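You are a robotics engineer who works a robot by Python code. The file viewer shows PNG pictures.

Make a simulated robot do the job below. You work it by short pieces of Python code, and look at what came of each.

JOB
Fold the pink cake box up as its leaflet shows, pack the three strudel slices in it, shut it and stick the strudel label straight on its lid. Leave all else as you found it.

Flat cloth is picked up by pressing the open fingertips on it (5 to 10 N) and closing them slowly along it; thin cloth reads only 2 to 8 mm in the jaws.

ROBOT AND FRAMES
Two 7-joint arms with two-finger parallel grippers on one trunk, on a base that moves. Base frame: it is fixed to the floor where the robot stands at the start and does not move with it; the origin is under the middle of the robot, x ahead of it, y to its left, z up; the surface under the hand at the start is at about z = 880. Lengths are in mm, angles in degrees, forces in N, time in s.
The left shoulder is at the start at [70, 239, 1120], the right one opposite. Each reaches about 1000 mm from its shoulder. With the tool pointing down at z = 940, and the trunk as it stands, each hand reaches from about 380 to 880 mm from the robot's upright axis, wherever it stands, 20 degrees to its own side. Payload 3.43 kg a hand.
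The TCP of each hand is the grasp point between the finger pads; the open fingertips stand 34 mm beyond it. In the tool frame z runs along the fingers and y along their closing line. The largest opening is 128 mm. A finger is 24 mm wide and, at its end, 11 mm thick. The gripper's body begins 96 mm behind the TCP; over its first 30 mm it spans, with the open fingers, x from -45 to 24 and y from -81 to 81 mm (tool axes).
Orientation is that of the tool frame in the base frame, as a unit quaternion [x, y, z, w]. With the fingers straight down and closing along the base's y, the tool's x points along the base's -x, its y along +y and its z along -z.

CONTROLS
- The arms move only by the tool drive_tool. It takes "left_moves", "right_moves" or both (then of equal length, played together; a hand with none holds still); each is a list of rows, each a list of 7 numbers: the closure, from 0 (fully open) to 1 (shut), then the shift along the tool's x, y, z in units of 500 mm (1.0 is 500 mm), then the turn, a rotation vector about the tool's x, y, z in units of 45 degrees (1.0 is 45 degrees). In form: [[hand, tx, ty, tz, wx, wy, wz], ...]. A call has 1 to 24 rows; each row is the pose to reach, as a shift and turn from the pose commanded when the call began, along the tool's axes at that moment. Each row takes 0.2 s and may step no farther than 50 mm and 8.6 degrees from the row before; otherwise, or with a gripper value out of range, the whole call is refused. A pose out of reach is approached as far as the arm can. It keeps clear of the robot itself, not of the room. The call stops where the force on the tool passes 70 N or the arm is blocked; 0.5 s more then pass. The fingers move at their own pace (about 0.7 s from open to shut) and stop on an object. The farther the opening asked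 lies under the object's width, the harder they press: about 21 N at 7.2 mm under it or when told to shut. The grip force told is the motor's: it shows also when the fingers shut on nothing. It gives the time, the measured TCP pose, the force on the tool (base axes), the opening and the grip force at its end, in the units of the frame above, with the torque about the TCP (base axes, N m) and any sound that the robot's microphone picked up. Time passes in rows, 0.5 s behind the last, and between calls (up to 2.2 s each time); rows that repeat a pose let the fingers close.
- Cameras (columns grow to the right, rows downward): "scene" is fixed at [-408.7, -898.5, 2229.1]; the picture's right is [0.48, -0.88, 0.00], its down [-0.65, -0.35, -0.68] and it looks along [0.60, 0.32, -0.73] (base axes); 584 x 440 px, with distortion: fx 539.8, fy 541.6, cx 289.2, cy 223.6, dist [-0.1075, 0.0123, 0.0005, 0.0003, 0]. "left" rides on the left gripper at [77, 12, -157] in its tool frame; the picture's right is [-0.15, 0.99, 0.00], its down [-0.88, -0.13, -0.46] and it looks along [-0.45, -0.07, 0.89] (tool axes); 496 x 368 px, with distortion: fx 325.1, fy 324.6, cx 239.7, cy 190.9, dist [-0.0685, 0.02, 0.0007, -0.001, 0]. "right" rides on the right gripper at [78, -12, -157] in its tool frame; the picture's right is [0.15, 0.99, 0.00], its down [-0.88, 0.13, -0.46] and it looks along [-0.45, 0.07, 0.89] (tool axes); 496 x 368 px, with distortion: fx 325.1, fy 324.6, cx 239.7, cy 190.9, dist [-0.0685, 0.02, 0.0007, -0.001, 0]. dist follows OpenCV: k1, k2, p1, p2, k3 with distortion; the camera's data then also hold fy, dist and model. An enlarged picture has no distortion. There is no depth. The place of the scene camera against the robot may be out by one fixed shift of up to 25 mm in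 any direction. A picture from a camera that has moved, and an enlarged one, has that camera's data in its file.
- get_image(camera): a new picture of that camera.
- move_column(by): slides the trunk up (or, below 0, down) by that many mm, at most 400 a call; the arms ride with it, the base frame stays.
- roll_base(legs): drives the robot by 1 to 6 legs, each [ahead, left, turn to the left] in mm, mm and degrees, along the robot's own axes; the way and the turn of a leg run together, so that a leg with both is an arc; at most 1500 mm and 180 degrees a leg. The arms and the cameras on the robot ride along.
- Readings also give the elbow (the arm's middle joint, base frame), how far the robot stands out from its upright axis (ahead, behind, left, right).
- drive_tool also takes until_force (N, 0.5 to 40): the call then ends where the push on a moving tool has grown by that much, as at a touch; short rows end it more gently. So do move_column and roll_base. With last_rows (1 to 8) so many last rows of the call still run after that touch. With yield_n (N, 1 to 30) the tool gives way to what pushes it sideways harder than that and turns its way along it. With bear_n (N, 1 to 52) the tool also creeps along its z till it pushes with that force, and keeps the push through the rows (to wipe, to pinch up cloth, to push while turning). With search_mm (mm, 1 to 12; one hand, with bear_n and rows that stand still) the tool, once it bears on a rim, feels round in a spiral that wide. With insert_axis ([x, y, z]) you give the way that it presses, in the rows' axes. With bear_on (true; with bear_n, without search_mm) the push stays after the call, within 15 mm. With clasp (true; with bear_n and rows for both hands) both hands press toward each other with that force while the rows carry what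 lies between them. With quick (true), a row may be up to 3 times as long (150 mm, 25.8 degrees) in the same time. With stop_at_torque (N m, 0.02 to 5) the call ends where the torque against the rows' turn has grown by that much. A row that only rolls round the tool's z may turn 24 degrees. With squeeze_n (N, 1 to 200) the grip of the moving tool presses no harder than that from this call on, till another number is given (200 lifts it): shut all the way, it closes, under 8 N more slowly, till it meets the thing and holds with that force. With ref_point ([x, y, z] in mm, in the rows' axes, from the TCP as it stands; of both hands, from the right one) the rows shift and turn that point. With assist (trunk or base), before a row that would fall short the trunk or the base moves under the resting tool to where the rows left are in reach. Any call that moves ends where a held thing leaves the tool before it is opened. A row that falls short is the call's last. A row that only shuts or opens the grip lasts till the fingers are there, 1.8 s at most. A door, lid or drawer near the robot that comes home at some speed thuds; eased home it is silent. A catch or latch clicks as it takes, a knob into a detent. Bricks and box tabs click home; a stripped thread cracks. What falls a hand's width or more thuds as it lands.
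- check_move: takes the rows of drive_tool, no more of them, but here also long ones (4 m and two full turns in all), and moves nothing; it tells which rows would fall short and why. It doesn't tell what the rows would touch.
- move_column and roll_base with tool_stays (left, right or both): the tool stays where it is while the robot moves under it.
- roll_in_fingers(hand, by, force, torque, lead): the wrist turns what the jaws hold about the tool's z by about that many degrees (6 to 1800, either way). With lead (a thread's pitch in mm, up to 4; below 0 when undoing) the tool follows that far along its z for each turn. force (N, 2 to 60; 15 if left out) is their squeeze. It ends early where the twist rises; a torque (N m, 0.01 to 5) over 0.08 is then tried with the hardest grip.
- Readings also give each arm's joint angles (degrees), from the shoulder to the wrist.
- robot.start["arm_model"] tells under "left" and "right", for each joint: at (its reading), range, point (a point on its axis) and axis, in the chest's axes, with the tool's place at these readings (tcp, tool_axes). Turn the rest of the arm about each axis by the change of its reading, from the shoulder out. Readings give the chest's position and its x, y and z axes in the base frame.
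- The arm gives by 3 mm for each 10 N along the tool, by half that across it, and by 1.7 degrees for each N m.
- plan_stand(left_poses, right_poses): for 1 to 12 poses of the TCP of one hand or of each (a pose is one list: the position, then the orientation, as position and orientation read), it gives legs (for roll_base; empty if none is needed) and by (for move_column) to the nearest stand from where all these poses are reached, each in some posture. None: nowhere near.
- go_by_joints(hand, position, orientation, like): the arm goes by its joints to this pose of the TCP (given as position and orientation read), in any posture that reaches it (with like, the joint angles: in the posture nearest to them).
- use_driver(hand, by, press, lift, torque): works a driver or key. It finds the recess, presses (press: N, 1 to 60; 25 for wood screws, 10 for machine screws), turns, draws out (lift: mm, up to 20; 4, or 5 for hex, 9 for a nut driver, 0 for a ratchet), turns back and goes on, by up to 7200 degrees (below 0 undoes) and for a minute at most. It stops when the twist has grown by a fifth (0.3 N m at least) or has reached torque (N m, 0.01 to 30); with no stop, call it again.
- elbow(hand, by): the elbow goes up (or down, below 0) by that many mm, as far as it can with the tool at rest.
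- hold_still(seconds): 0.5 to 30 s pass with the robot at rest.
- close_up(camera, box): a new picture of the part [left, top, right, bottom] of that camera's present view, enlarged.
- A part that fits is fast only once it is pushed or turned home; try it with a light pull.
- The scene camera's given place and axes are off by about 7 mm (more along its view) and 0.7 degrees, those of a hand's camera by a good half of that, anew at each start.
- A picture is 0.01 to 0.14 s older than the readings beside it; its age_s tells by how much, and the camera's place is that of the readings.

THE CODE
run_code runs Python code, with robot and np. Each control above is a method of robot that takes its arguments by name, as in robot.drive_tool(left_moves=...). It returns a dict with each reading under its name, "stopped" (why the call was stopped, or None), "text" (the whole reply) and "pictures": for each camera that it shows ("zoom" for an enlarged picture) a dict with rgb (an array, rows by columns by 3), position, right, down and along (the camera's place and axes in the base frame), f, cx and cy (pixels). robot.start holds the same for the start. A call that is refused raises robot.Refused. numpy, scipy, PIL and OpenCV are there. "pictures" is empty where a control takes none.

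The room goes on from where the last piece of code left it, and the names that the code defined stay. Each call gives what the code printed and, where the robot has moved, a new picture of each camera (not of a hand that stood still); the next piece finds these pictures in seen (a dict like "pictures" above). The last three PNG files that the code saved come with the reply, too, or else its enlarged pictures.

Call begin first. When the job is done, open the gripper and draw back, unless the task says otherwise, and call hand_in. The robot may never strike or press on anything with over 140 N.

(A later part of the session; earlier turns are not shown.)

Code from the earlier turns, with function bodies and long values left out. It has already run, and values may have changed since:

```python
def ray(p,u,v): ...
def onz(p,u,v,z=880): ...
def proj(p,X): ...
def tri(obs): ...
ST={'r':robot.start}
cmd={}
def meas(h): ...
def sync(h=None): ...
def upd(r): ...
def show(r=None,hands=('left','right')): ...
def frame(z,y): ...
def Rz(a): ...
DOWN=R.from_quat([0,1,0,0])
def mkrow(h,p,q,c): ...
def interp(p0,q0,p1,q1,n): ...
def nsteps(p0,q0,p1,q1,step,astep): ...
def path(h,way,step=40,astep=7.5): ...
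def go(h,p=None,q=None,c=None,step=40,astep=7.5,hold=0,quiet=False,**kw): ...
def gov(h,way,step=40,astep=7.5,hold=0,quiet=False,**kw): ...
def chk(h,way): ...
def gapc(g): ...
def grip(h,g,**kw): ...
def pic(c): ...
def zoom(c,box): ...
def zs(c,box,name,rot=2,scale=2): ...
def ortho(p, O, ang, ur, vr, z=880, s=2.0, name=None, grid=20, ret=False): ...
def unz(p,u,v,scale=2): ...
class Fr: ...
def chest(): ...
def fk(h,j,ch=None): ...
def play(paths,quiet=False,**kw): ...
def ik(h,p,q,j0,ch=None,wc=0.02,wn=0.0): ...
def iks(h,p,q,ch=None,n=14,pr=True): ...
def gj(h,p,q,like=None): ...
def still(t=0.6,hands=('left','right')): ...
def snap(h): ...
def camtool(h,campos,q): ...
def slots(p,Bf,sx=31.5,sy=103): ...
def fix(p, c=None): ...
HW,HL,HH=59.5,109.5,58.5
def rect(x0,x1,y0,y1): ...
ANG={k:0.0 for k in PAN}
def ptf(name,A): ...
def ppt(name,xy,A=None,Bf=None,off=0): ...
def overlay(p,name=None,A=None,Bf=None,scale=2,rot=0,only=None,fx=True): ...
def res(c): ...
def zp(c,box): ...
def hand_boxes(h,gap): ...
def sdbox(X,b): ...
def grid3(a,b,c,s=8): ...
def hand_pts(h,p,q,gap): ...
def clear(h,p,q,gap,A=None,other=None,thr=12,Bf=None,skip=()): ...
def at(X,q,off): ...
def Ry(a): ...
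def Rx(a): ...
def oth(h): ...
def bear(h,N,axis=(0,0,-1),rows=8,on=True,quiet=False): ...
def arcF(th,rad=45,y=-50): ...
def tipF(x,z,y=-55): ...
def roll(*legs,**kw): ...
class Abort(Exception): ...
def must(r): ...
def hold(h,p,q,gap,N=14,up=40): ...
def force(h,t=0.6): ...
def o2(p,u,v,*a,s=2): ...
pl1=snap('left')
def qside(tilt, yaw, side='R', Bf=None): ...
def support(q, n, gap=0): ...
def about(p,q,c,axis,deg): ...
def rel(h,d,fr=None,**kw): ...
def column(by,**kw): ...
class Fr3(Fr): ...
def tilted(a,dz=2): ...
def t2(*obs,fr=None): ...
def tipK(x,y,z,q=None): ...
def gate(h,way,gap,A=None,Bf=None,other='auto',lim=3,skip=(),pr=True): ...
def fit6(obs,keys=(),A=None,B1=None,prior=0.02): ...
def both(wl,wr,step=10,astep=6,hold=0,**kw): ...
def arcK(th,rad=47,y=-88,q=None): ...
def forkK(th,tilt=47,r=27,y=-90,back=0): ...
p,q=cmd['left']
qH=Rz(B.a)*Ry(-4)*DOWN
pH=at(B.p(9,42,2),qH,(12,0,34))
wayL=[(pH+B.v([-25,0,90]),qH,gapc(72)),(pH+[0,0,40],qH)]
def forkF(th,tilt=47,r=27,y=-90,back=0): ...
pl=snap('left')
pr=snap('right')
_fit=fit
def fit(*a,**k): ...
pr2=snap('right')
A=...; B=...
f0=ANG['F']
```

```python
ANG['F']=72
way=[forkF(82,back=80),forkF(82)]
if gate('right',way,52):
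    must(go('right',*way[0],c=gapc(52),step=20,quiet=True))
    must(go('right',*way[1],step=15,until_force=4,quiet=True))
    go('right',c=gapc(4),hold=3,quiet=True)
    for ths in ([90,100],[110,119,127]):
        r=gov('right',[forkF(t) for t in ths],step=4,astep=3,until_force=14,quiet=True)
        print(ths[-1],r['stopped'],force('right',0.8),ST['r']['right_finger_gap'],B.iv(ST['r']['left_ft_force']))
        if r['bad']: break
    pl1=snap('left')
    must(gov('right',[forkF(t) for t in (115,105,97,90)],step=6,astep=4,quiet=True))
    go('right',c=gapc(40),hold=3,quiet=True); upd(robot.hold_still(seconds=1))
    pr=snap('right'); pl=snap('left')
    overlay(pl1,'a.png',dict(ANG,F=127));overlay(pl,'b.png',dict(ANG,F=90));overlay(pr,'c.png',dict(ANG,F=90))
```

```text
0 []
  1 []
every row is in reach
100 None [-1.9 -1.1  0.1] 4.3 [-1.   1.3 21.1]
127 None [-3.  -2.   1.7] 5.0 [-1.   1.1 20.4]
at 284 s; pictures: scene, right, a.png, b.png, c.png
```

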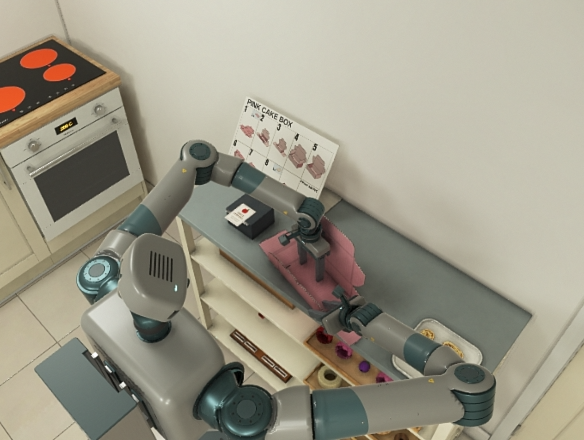

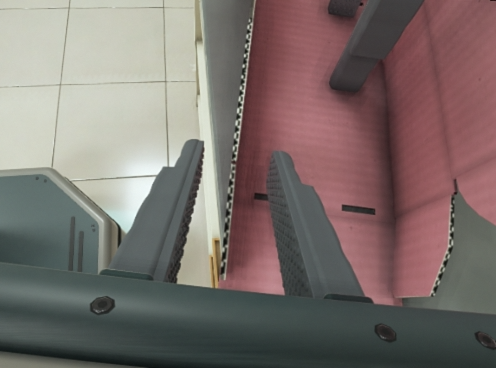

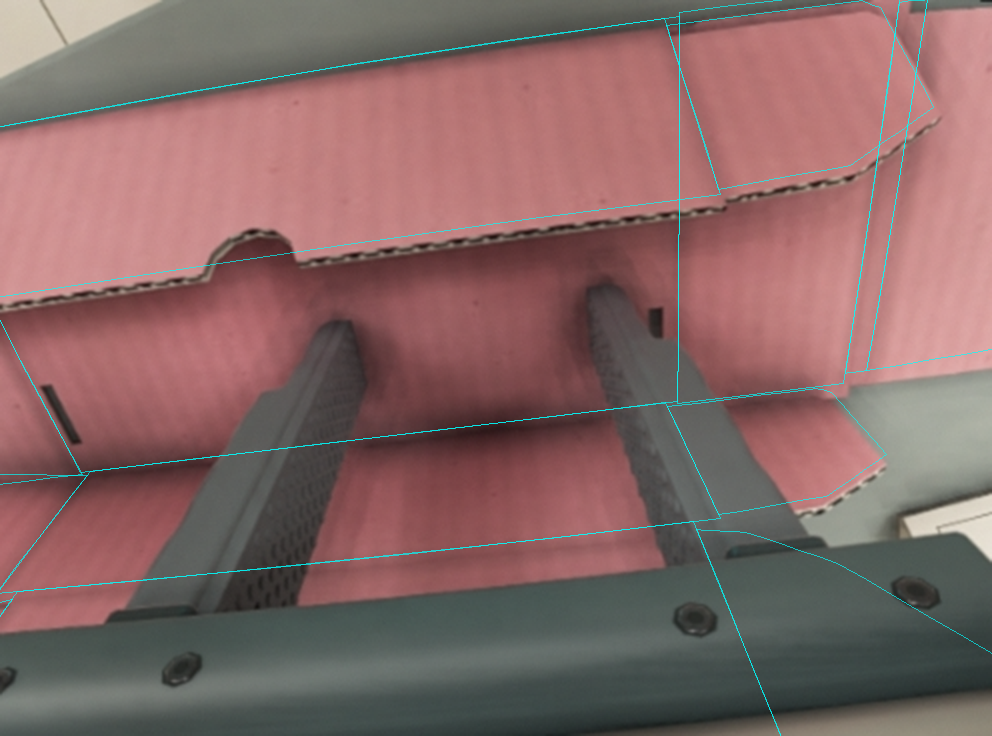

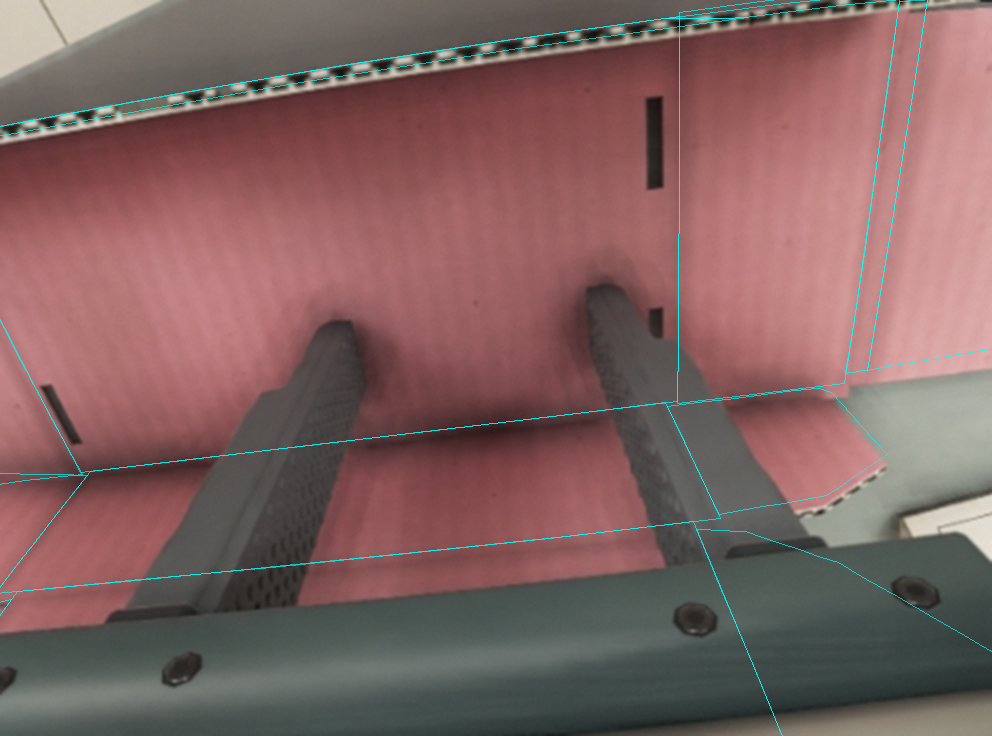

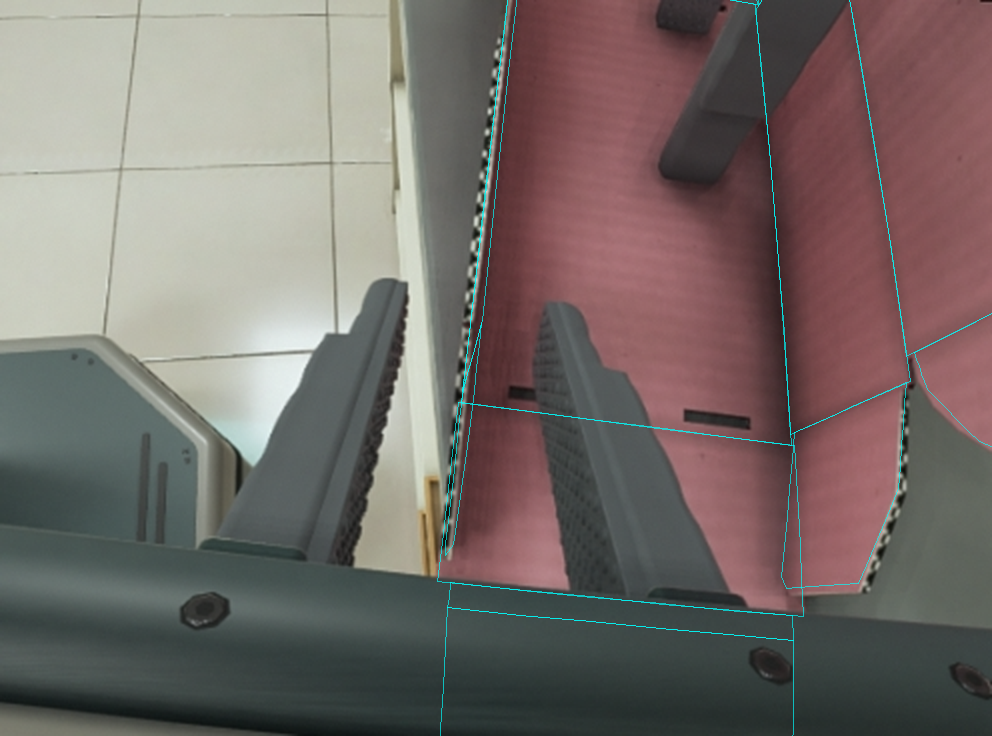

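```python
ANG['F']=89; ANG['eKR']=7
must(go('right',*forkF(90,back=110),step=25,quiet=True))
def earpose(ylead,xc=0,side='R',tilt=55,z=24):
    q=qside(tilt,0,side); s=1 if side=='R' else -1
    return at(B.p(xc,s*(ylead-12*np.cos(np.radians(tilt))),z),q,(0,0,34)),q
way=[earpose(-185,-4,z=75),earpose(-175,-4),earpose(-143,-4)]
if gate('right',way,128,lim=1):
    must(go('right',*way[0],c=0,quiet=True)); must(go('right',*way[1],step=20,quiet=True))
    must(go('right',*way[2],step=5,until_force=3))
overlay(snap('right'),'a.png')
```

```text
0 []
  1 []
  2 ['eFR/tip- 8', 'eKR/tip+ 5']
every row is in reach
t=290.6 stop=None
  R p=[ 398.8 -652.6  923.5] z=[ 0.359  0.734 -0.576] y=[ 0.9   -0.436  0.004] F=[ 0.2 -0.3 -0.3] T=[-0.01, 0.0, -0.01] gap=128.0 gf=0.1
  right joints allow a turn about the tool's z of: [310.0, -130.0]
at 291 s; pictures: scene, right, a.png
```

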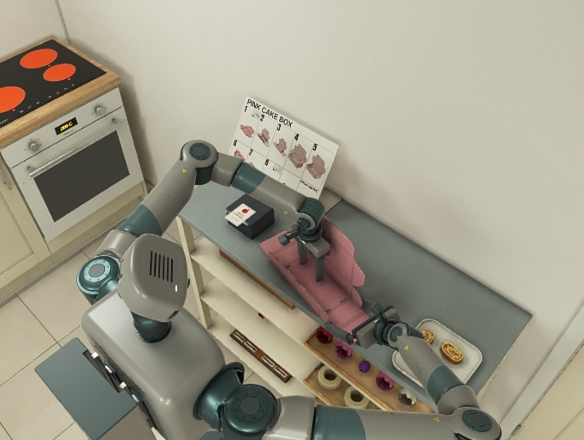

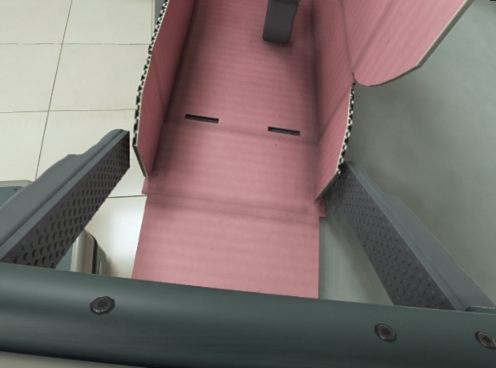

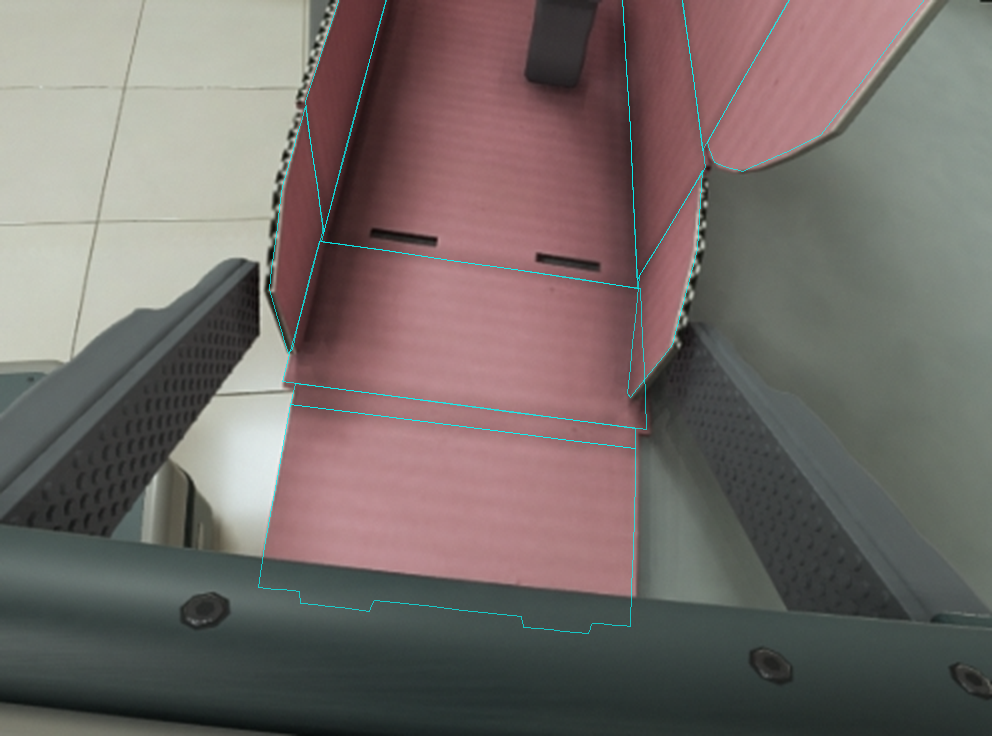

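```python
def ear_rows(side,amax=130,xc0=0):
    P=[]
    for a in list(range(8,91,6))+list(np.linspace(95,amax,8)):
        t=np.radians(a)
        if a<=90: gap=max(36,2*(HW+1.5*np.cos(t)-42*np.sin(t))); yl=-105.5-42*np.cos(t)-1.5*np.sin(t)
        else: gap=36; yl=-105.5+34*np.tan(t-np.pi/2)-1.5/np.cos(t-np.pi/2)
        p,q=earpose(yl,xc0*max(0,1-a/30),side); P.append((p,q,gapc(gap)))
    return P
P=ear_rows('R',131,-4)
r=play({'right':P[:14]},until_force=10); print(force('right'))
pa=snap('right')
r=play({'right':P[14:]},until_force=10); print(force('right'))
pb=snap('right')
must(go('right',*earpose(-135),step=6,quiet=True)); upd(robot.hold_still(seconds=1))
pr=snap('right')
overlay(pa,'a.png',dict(ANG,eFR=86,eKR=86));overlay(pb,'b.png',dict(ANG,eFR=131,eKR=131));overlay(pr,'c.png',dict(ANG,eFR=90,eKR=90))
```

```text
t=293.9 stop=None
  R p=[ 417.6 -625.   923.5] z=[ 0.358  0.74  -0.57 ] y=[ 0.9   -0.435  0.001] F=[-1.  -1.1  0.6] T=[-0.01, -0.03, 0.02] gap=35.9 gf=0.0
  right joints allow a turn about the tool's z of: [320.0, -130.0]
[-0.1 -1.7  0.7]
t=296.6 stop=None
  R p=[ 430.4 -596.3  924.3] z=[ 0.357  0.739 -0.572] y=[ 0.9   -0.435 -0.   ] F=[-1.1 -2.7  0. ] T=[-0.01, 0.04, -0.02] gap=35.9 gf=0.2
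  right joints allow a turn about the tool's z of: [330.0, -140.0]
[-0.6 -4.1  0.2]
at 301 s; pictures: scene, right, a.png, b.png, c.png
```

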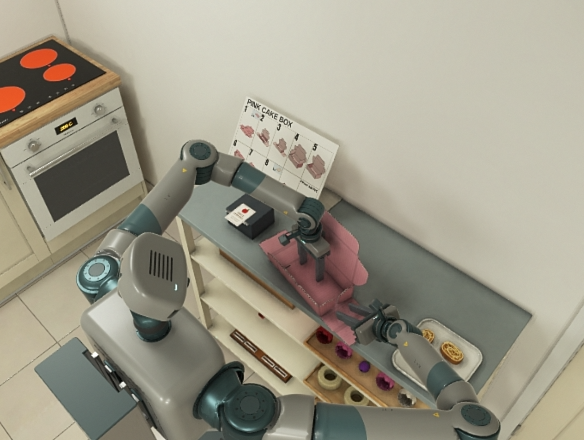

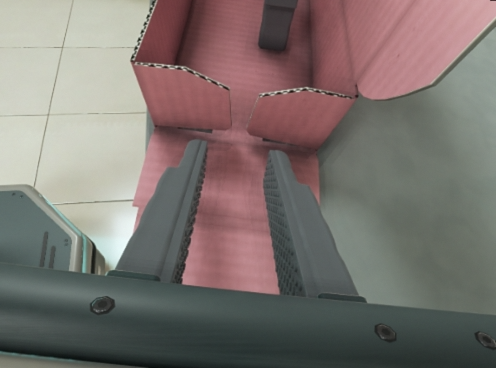

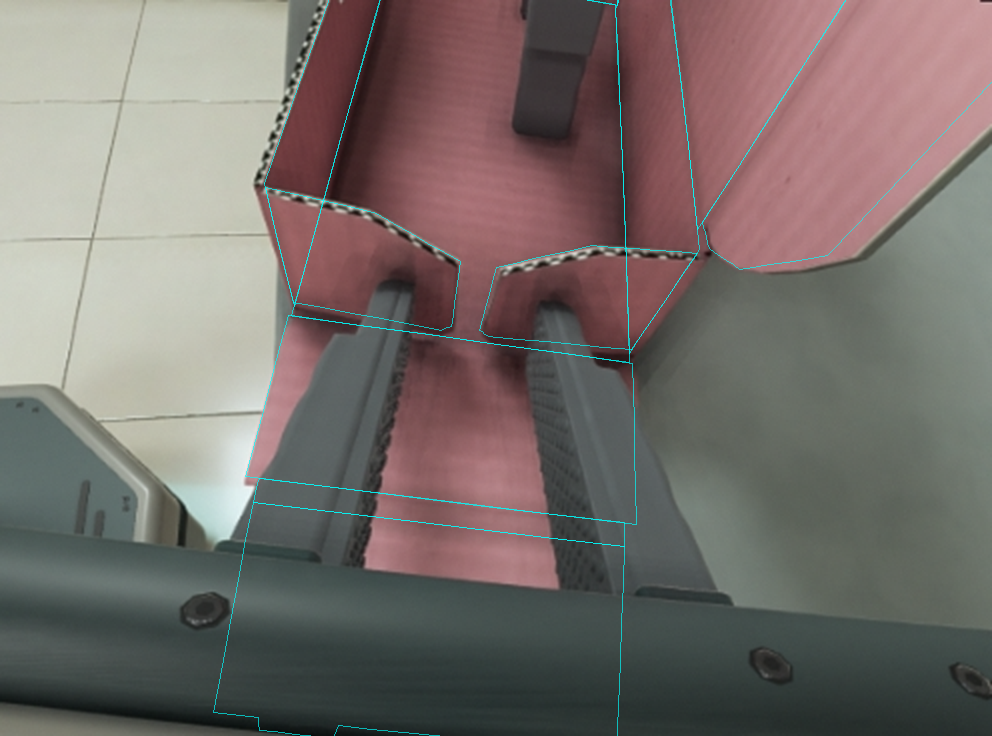

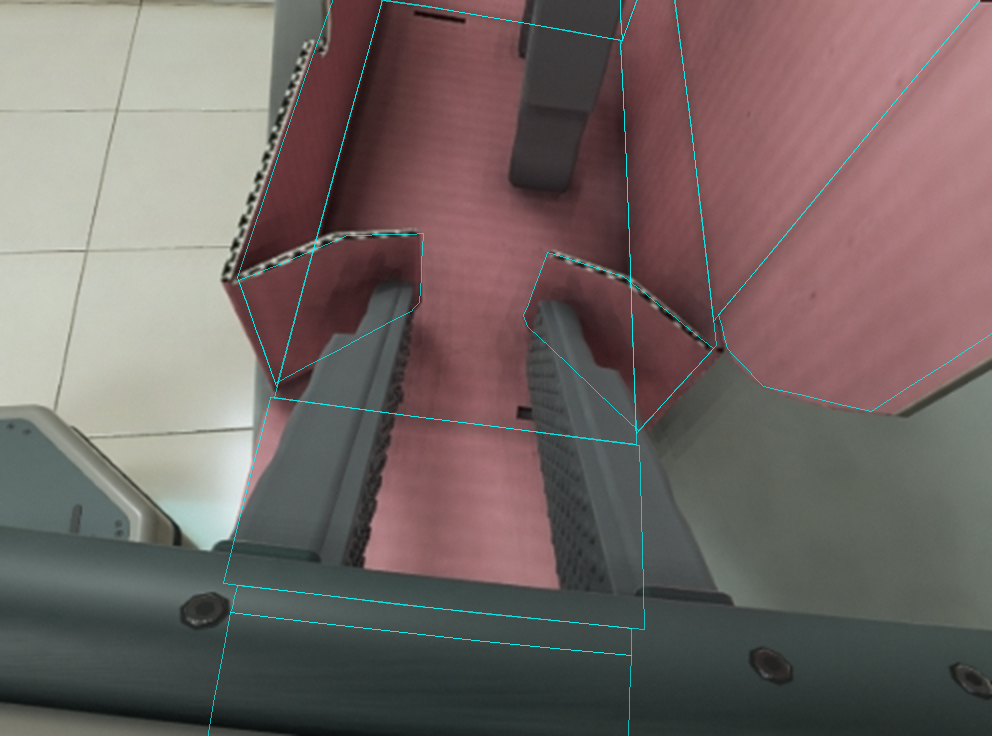

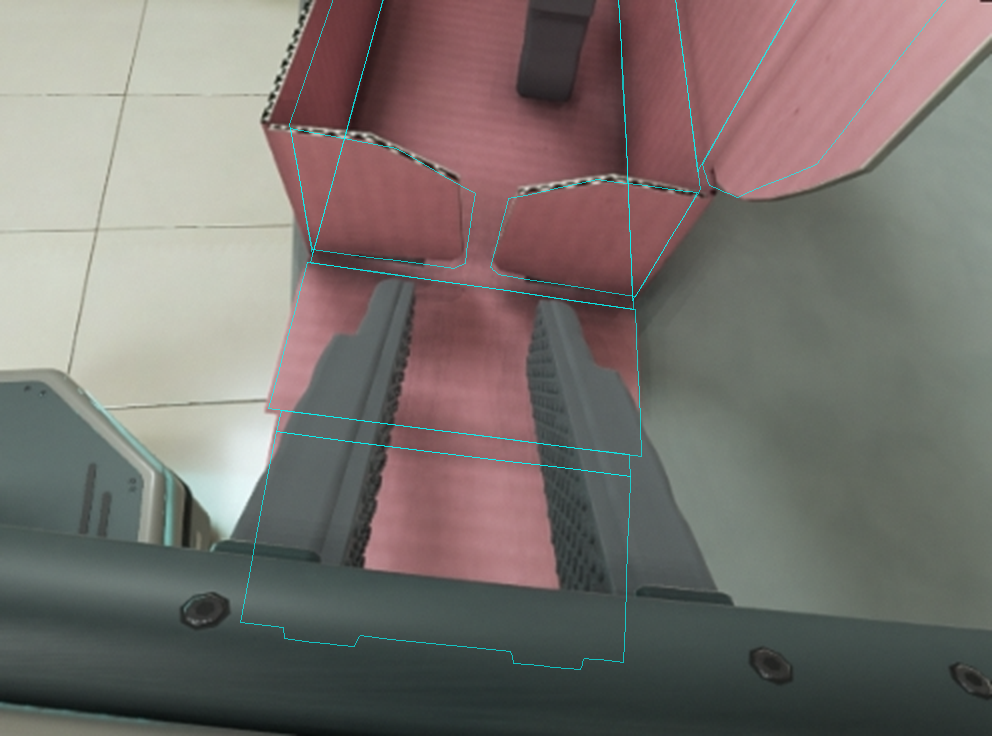

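```python
_,A=fit([o2(pr,266,124,'F',-118,-105.5),o2(pr,714,194,'K',118,-105.5),o2(pr,458,177,'eFR',-100.5,-160.5),o2(pr,520,190,'eKR',100.5,-160.5),o2(pr,866,170,'dR',168,-148)],['F','K','eFR','eKR'],pose=False,A=dict(ANG,eFR=90,eKR=90))
ANG.update(A)
must(go('right',*earpose(-150,z=90),step=25,quiet=True))
sync('left'); must(rel('left',[0,0,8],step=4,quiet=True)); must(rel('left',[-12,0,85],B,step=25,quiet=True))
def earposeL(yl,xc=0,z=24):
    tilt=np.interp(yl,[-143,-100],[42,54]); return earpose(yl,xc,'L',tilt,z)
wayL=[(B.p(-50,160,190),Rz(B.a+45)*DOWN),earposeL(-185,z=110)]
print(gate('left',wayL,128))
for yl,a,g in ((-175,0,128),(-143,0,128),(-125,60,50),(-107,90,38),(-78,130,36)):
    print(yl,clear('left',*earposeL(yl),g,dict(ANG,eFL=a,eKL=a)))
chk('left',wayL+[earposeL(-175),earposeL(-143),earposeL(-78)])
```

```text
pose T [-11.3  11.    0. ] ang -11.8 {'F': np.float64(82.0), 'K': np.float64(84.0), 'eFR': np.float64(89.5), 'eKR': np.float64(90.0)} res [0.5 0.6 0.3 1.  1.5]
  0 []
  1 []
every row is in reach
True
-175 ['disp/fin+ 11', 'disp/body 17']
-143 ['eFL/tip+ -1', 'eKL/tip- 0', 'disp/body 17']
-125 ['eFL/tip+ -0', 'eKL/tip- 0', 'disp/body 7']
-107 ['eFL/tip+ 2', 'eKL/tip- 2', 'disp/body 6']
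-78 ['eFL/tip+ 2', 'eKL/tip- 1', 'disp/body 18']
every row is in reach
at 304 s; pictures: scene, right, left
```

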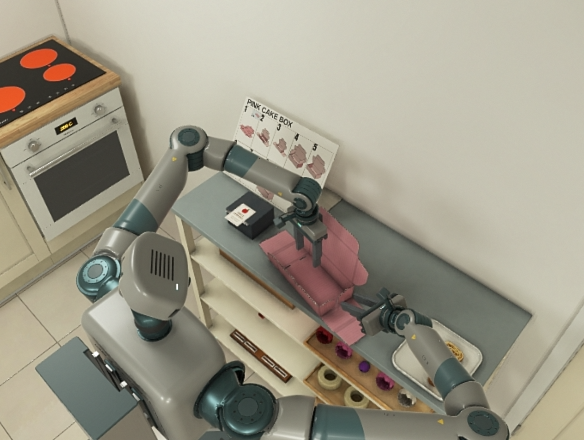

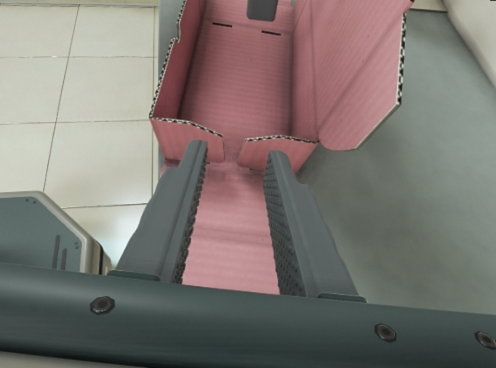

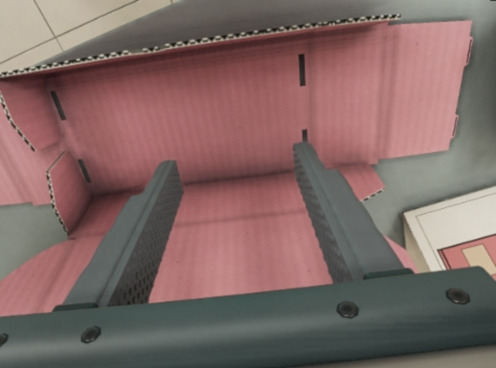

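```python
def earpose(ylead,xc=0,side='R',tilt=None,z=24,yaw=0):
    if tilt is None: tilt=55 if side=='R' else np.interp(ylead,[-112,-82],[42,54])
    q=qside(tilt,yaw,side); s=1 if side=='R' else -1
    return at(B.p(xc,s*(ylead-12*np.cos(np.radians(tilt))),z),q,(0,0,34)),q
must(gov('left',[wayL[0],earpose(-180,-8,'L',z=110,yaw=-12)],quiet=True)); go('left',c=0,quiet=True)
qH=Rz(B.a)*Ry(-4)*DOWN; pH=at(B.p(7,-28,2),qH,(12,0,34))
wayR=[(B.p(-20,-150,170),Rz(B.a+45)*DOWN,gapc(72)),(pH+B.v([-25,0,100]),qH),(pH+[0,0,60],qH)]
if gate('right',wayR,72):
    must(gov('right',wayR,quiet=True)); hold('right',pH,qH,72,N=20)
wayL=[earpose(-180,-8,'L',yaw=-12),earpose(-161,-9,'L',yaw=-12)]
print(gate('left',wayL,128))
overlay(snap('left'),'a.png')
```

```text
0 []
  1 []
  2 []
every row is in reach
t=321.9 stop=None
  R p=[ 482.8 -526.6  917.3] z=[ 0.067 -0.032 -0.997] y=[0.435 0.9   0.   ] F=[-1.2 -2.1 21.2] T=[0.06, 0.17, 0.01] gap=71.7 gf=0.1
  right joints allow a turn about the tool's z of: [260.0, -80.0]
  0 ['eFL/tip+ 8', 'disp/fin- 14', 'disp/body 17']
  1 ['eFL/tip+ 6', 'disp/body 18']
every row is in reach
True
at 322 s; pictures: scene, right, left, a.png
```

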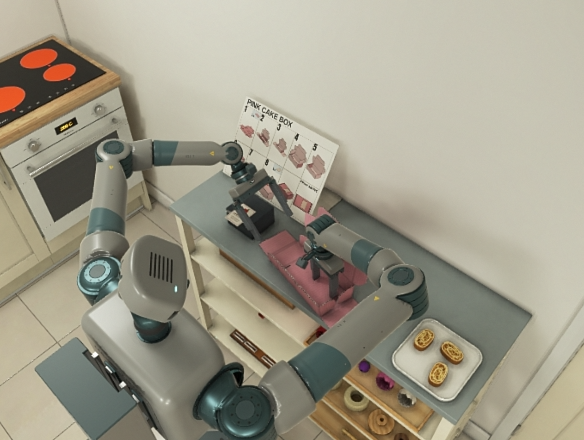

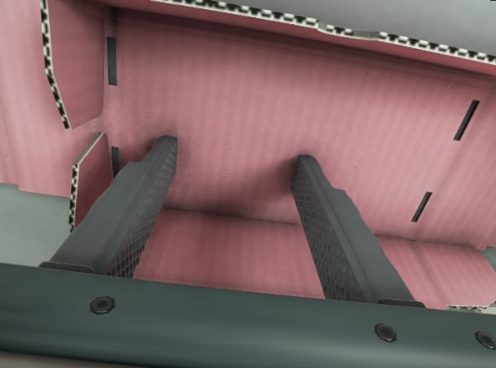

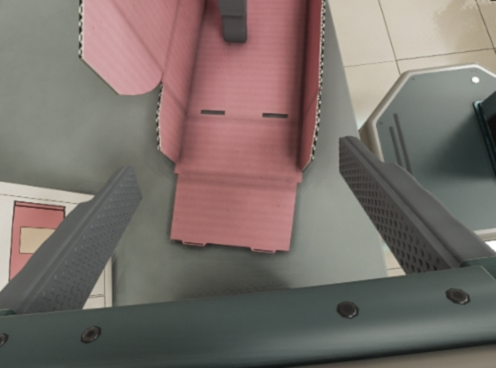

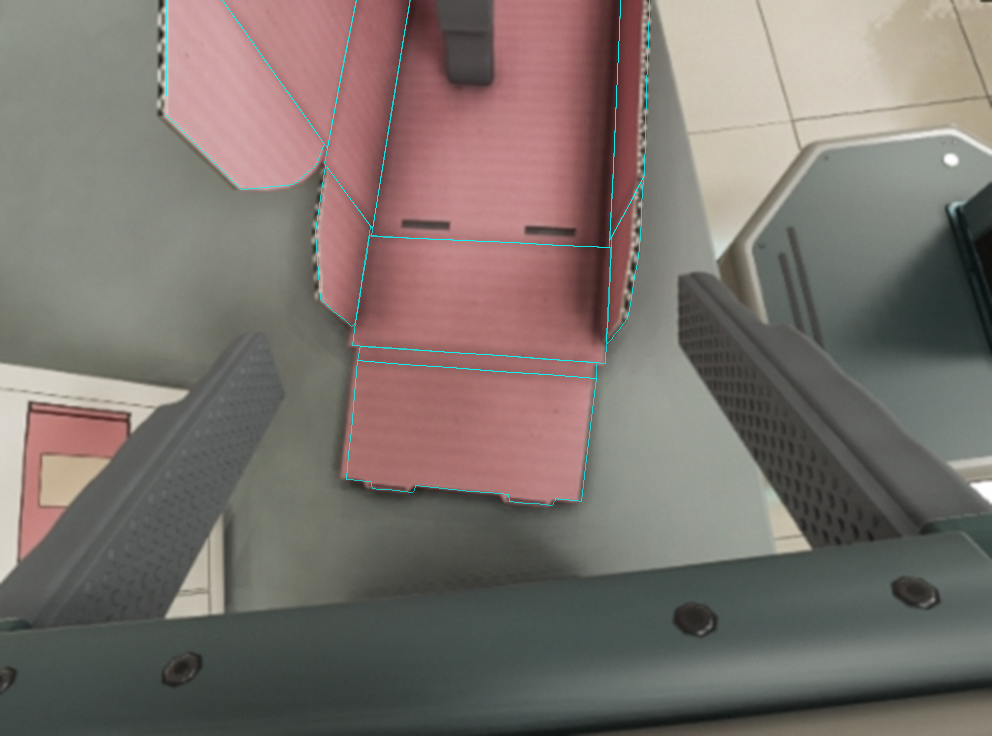

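```python
must(gov('left',[earpose(-176,-9,'L',z=60,yaw=-12),earpose(-174,-9,'L',yaw=-12),earpose(-160,-9,'L',yaw=-12)],step=8,until_force=3,quiet=True))
must(gov('left',[earpose(-160,9,'L',yaw=-12),earpose(-143,9,'L',yaw=0)],step=5,astep=3,until_force=4))
overlay(snap('left'),'a.png')
```

```text
t=329.3 stop=None
  L p=[ 563.4 -340.2  917.5] z=[-0.298 -0.599 -0.743] y=[-0.896  0.443  0.003] F=[-0.1 -0.5  0.3] T=[-0.01, -0.01, -0.02] gap=127.9 gf=0.1
  left joints allow a turn about the tool's z of: [100.0, -280.0]
at 329 s; pictures: scene, left, a.png
```

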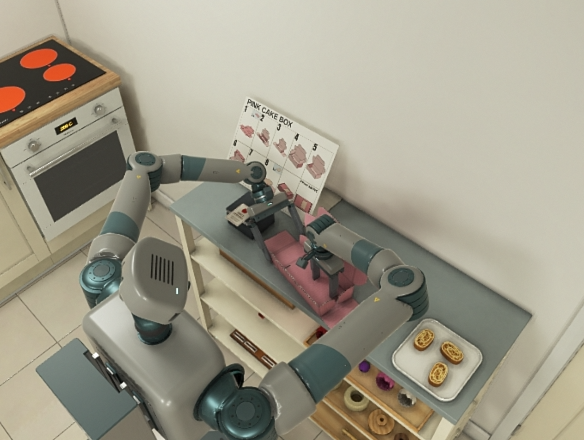

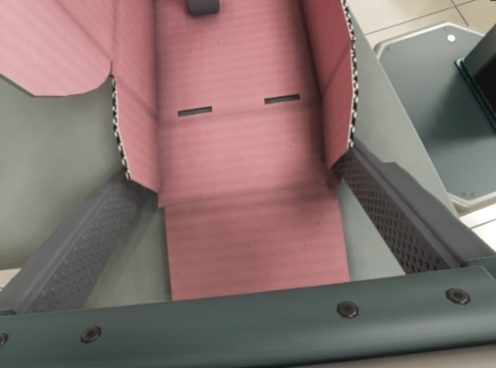

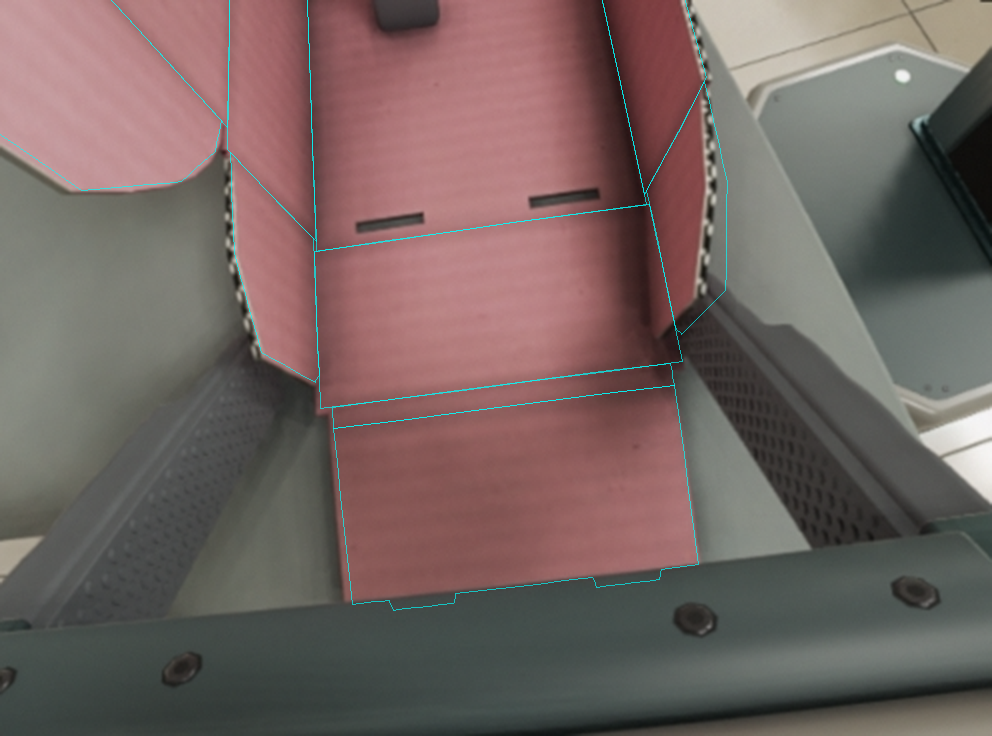

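```python
P=ear_rows('L',131,9)
r=must(play({'left':P[:14]},until_force=8)); print(force('left'))
r=must(play({'left':P[14:]},until_force=8)); print(force('left'))
pb=snap('left')
must(gov('left',[earpose(-100,0,'L'),earpose(-112,0,'L'),earpose(-135,0,'L')],step=6,astep=4,quiet=True))
must(go('left',*earpose(-150,0,'L',z=85),step=20,quiet=True))
pl=snap('left'); pr=snap('right')
overlay(pb,'a.png',dict(ANG,eFL=131,eKL=131));overlay(pl,'b.png',dict(ANG,eFL=90,eKL=90));overlay(pr,'c.png',dict(ANG,eFL=90,eKL=90))
```

```text
t=332.6 stop=None
  L p=[ 541.8 -364.6  917.2] z=[-0.295 -0.609 -0.736] y=[-0.898  0.44  -0.005] F=[1.1 1.5 1.7] T=[0.02, -0.04, 0.02] gap=36.4 gf=0.4
  left joints allow a turn about the tool's z of: [100.0, -280.0]
[ 0.2  1.5 -0.5]
t=335.4 stop=None
  L p=[ 528.3 -389.5  913.5] z=[-0.357 -0.723 -0.591] y=[-0.897  0.443 -0.001] F=[1.8 3.1 1.1] T=[-0.03, 0.02, -0.04] gap=36.4 gf=0.0
  left joints allow a turn about the tool's z of: [90.0, -290.0]
[0.  2.5 0.9]
at 340 s; pictures: scene, left, a.png, b.png, c.png
```

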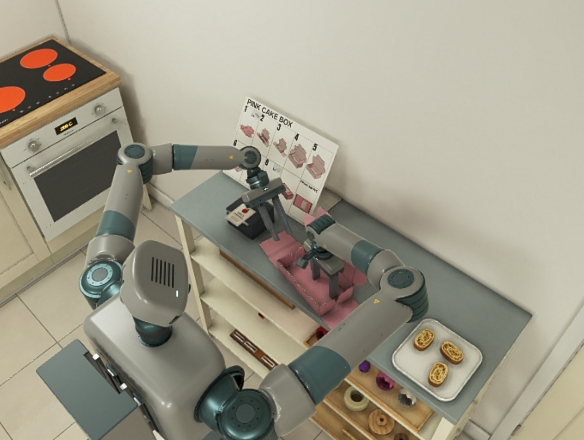

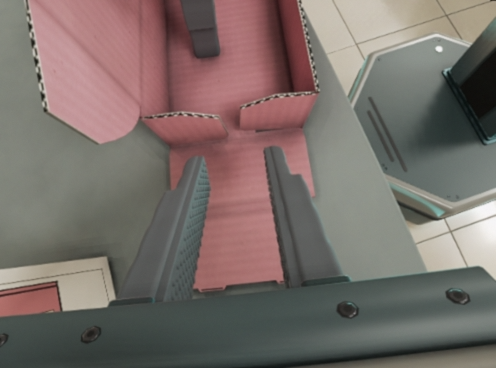

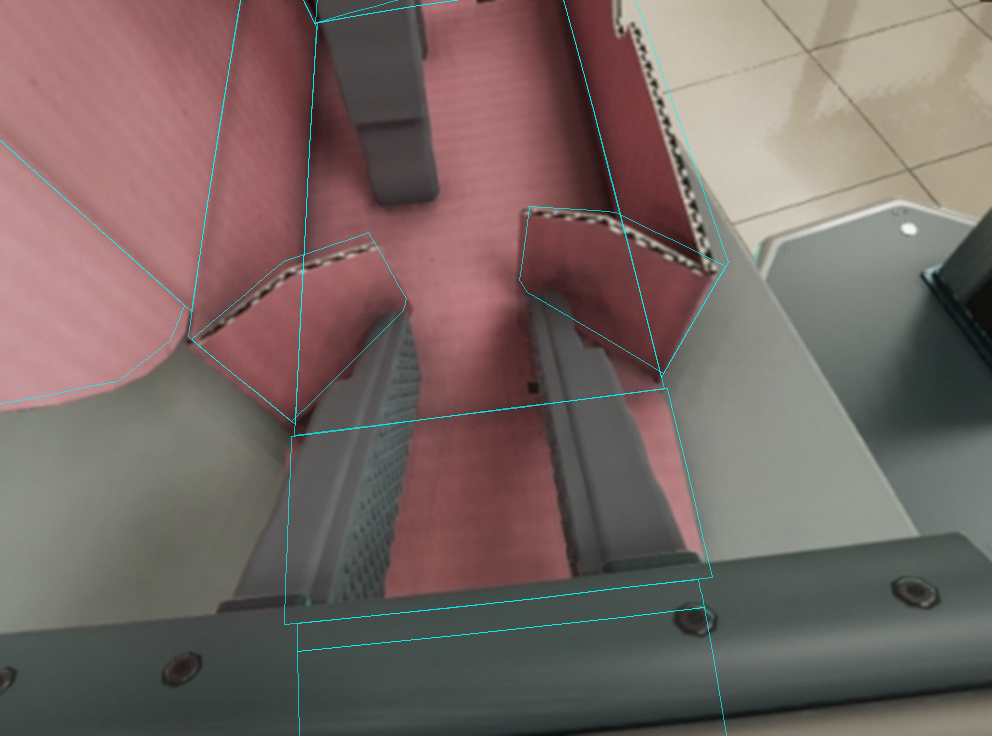

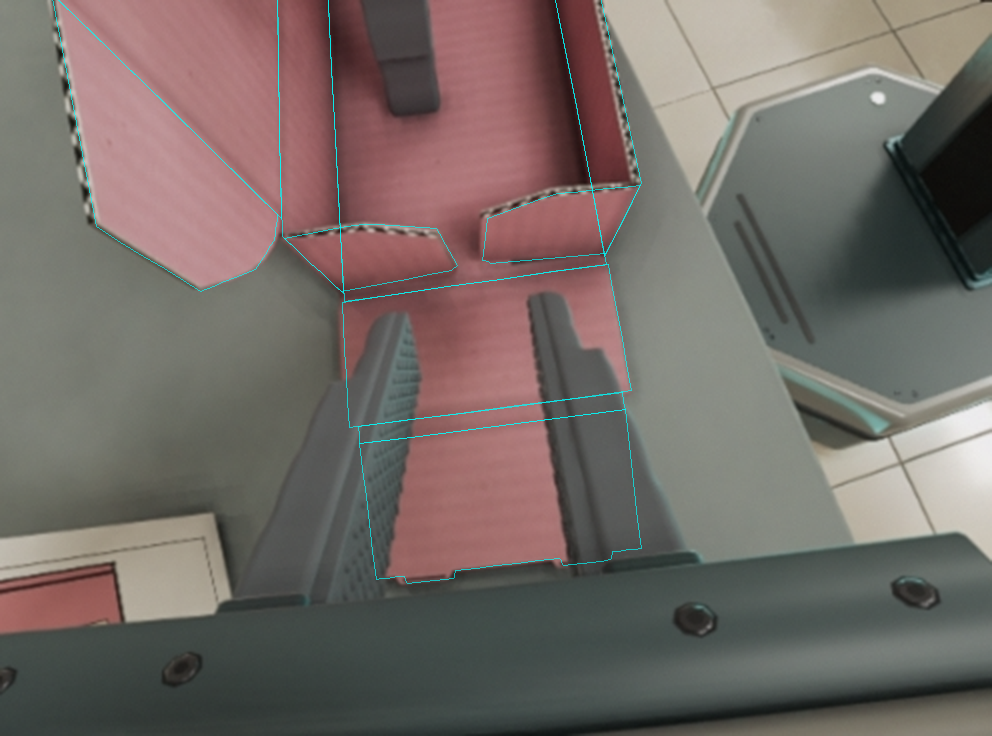

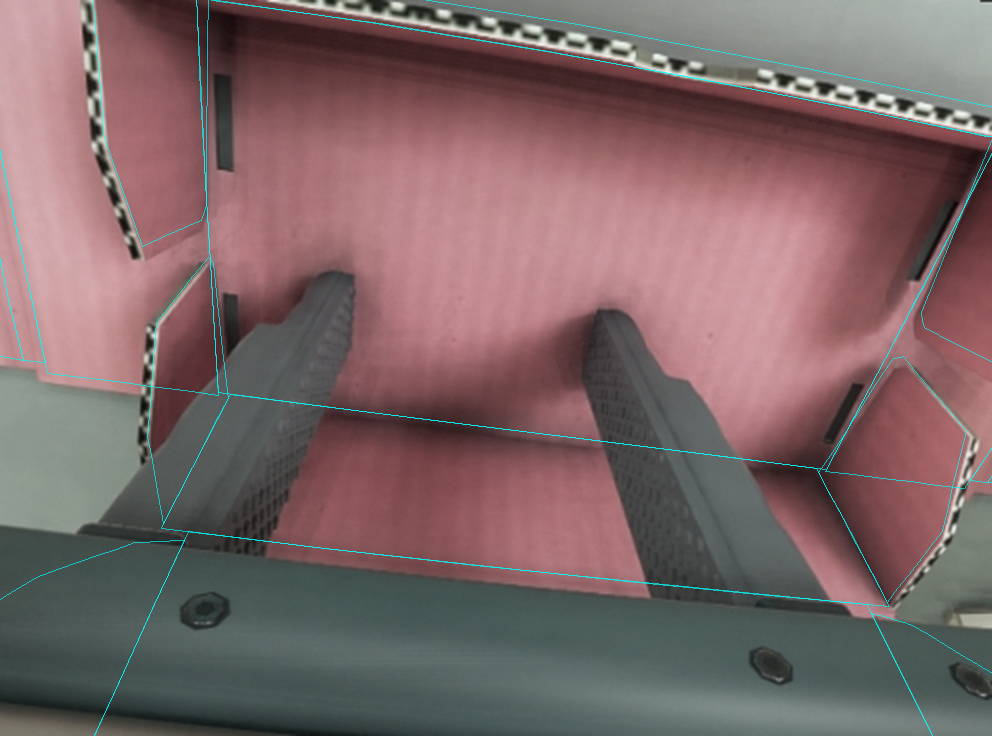

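```python
ANG.update(eFL=89,eKL=88,F=83,K=84)
def qclaw(t,side='R'): return Rz(B.a)*Rx(t if side=='R' else -t)*DOWN
def claw(s,z,t,gap,side='R',x=-2):
    # (s,z): lower edge of the outer pad
    q=qclaw(t,side); sg=-1 if side=='R' else 1
    return at(B.p(x,sg*s,z),q,(0,sg*gap/2,34)),q,gapc(gap)
sync('right'); must(rel('right',[0,0,8],step=4,quiet=True)); must(rel('right',[-10,0,95],B,step=25,quiet=True))
must(go('right',*claw(238,90,5,60),quiet=True))
qH=qclaw(20,'L'); pH=at(B.p(0,52,2.5),qH,(0,8,34))
wayL=[(B.p(-25,140,170),Rz(B.a+45)*Rx(-10)*DOWN,1.0),(pH+[0,0,95]+B.v([-10,0,0]),qH),(pH+[0,0,40],qH)]
print(clear('left',pH,qH,0))
if gate('left',wayL,0):
    must(gov('left',wayL,quiet=True)); hold('left',pH,qH,0,N=22)
overlay(snap('left'),'a.png');overlay(snap('right'),'b.png')
```

```text
['base/tip+ 1', 'base/tip- 5', 'table/tip+ 2', 'table/tip- 5']
  0 []
  1 []
  2 []
every row is in reach
t=352.0 stop=None
  L p=[ 504.  -442.7  916.7] z=[-0.151 -0.307 -0.94 ] y=[ 0.416  0.843 -0.342] F=[-2.4  2.9 21.9] T=[0.07, 0.08, 0.01] gap=0.0 gf=15.8
  left joints allow a turn about the tool's z of: [40.0, -330.0]
at 352 s; pictures: scene, right, left, a.png, b.png
```

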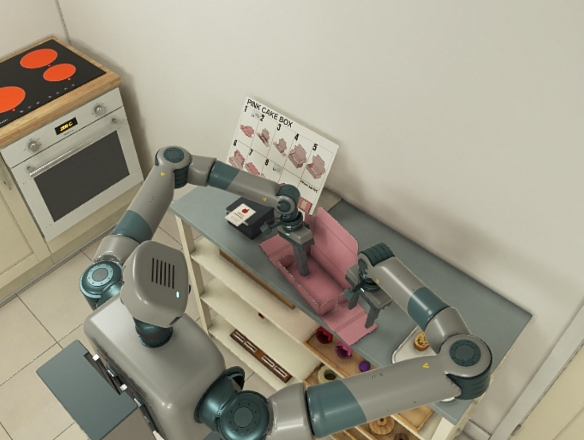

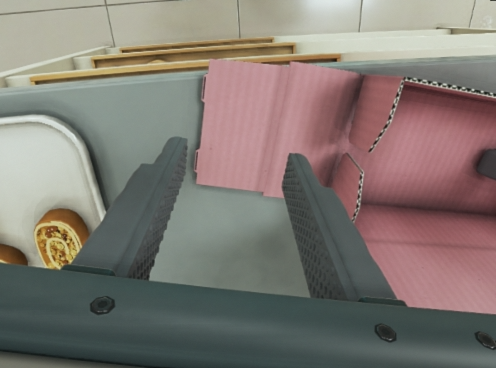

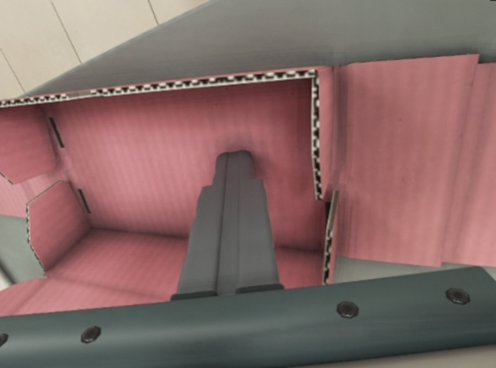

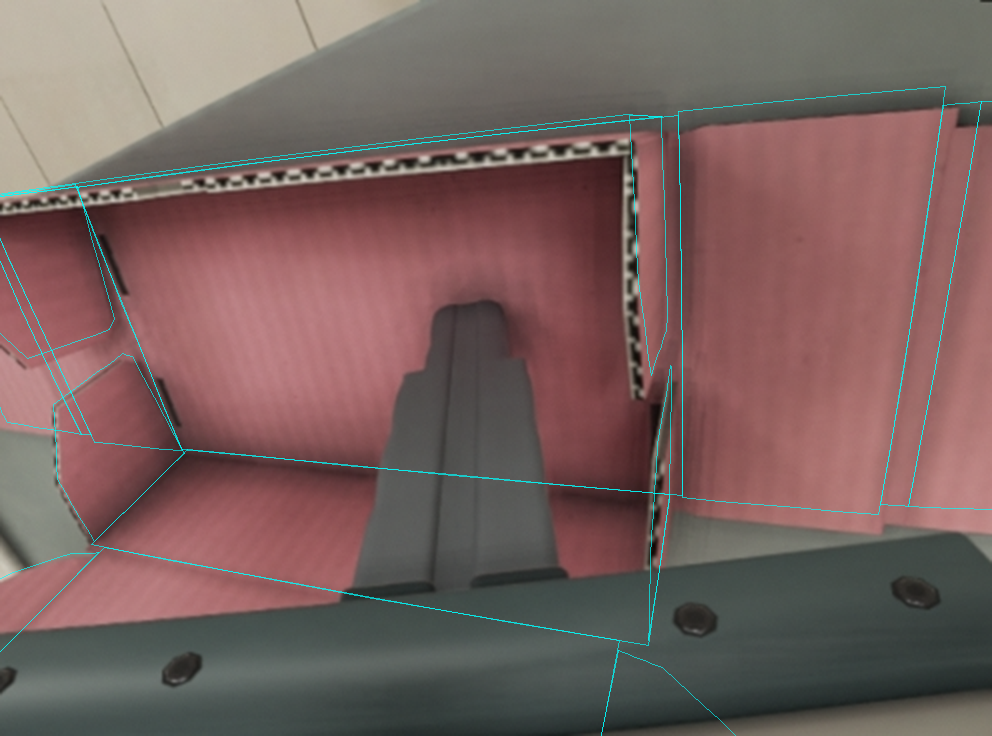

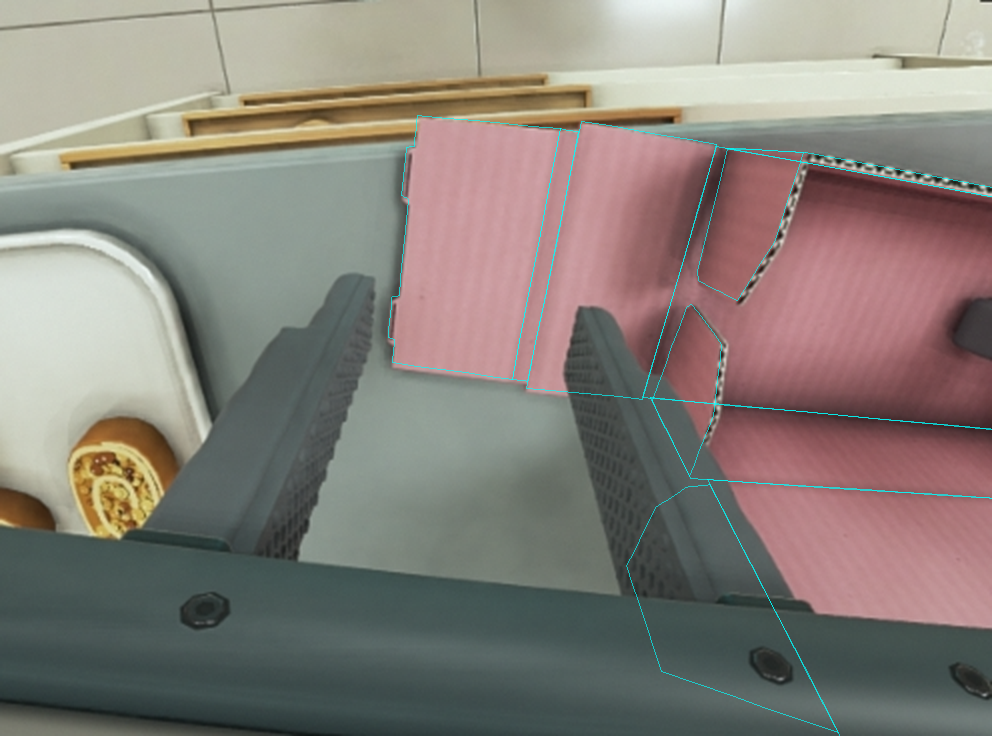

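```python
def padpos(h,side,gap=None):
    p,q=meas(h); g=ST['r'][h+'_finger_gap'] if gap is None else gap; sg=-1 if side=='R' else 1
    return B.inv(p+q.apply([0,sg*g/2,34]))
must(go('right',*claw(242,12,5,60,x=0),step=25,quiet=True))
r=go('right',*claw(242,-6,5,60,x=0),step=1.5,until_force=2.5,quiet=True); print(r['stopped'],padpos('right','R'),force('right'))
r=rel('right',[0,18,0],B,step=1.5,until_force=3,quiet=True); print(r['stopped'],padpos('right','R'),force('right'))
zs('right',[140,95,260,185],'a.png',rot=0,scale=1.6)
```

```text
stopped in row 3 (right hand): the force on the tool changed by as much as was asked; the commanded pose now lies on the row's line, as far along as the tool got [  -0.9 -242.3    1.4] [-1.3 -0.2  0.6]
stopped in row 11 (right hand): the force on the tool changed by as much as was asked; the commanded pose now lies on the row's line, as far along as the tool got [   0.4 -230.8    0.2] [-0.3 -1.4  1.5]
at 359 s; pictures: scene, right, a.png
```

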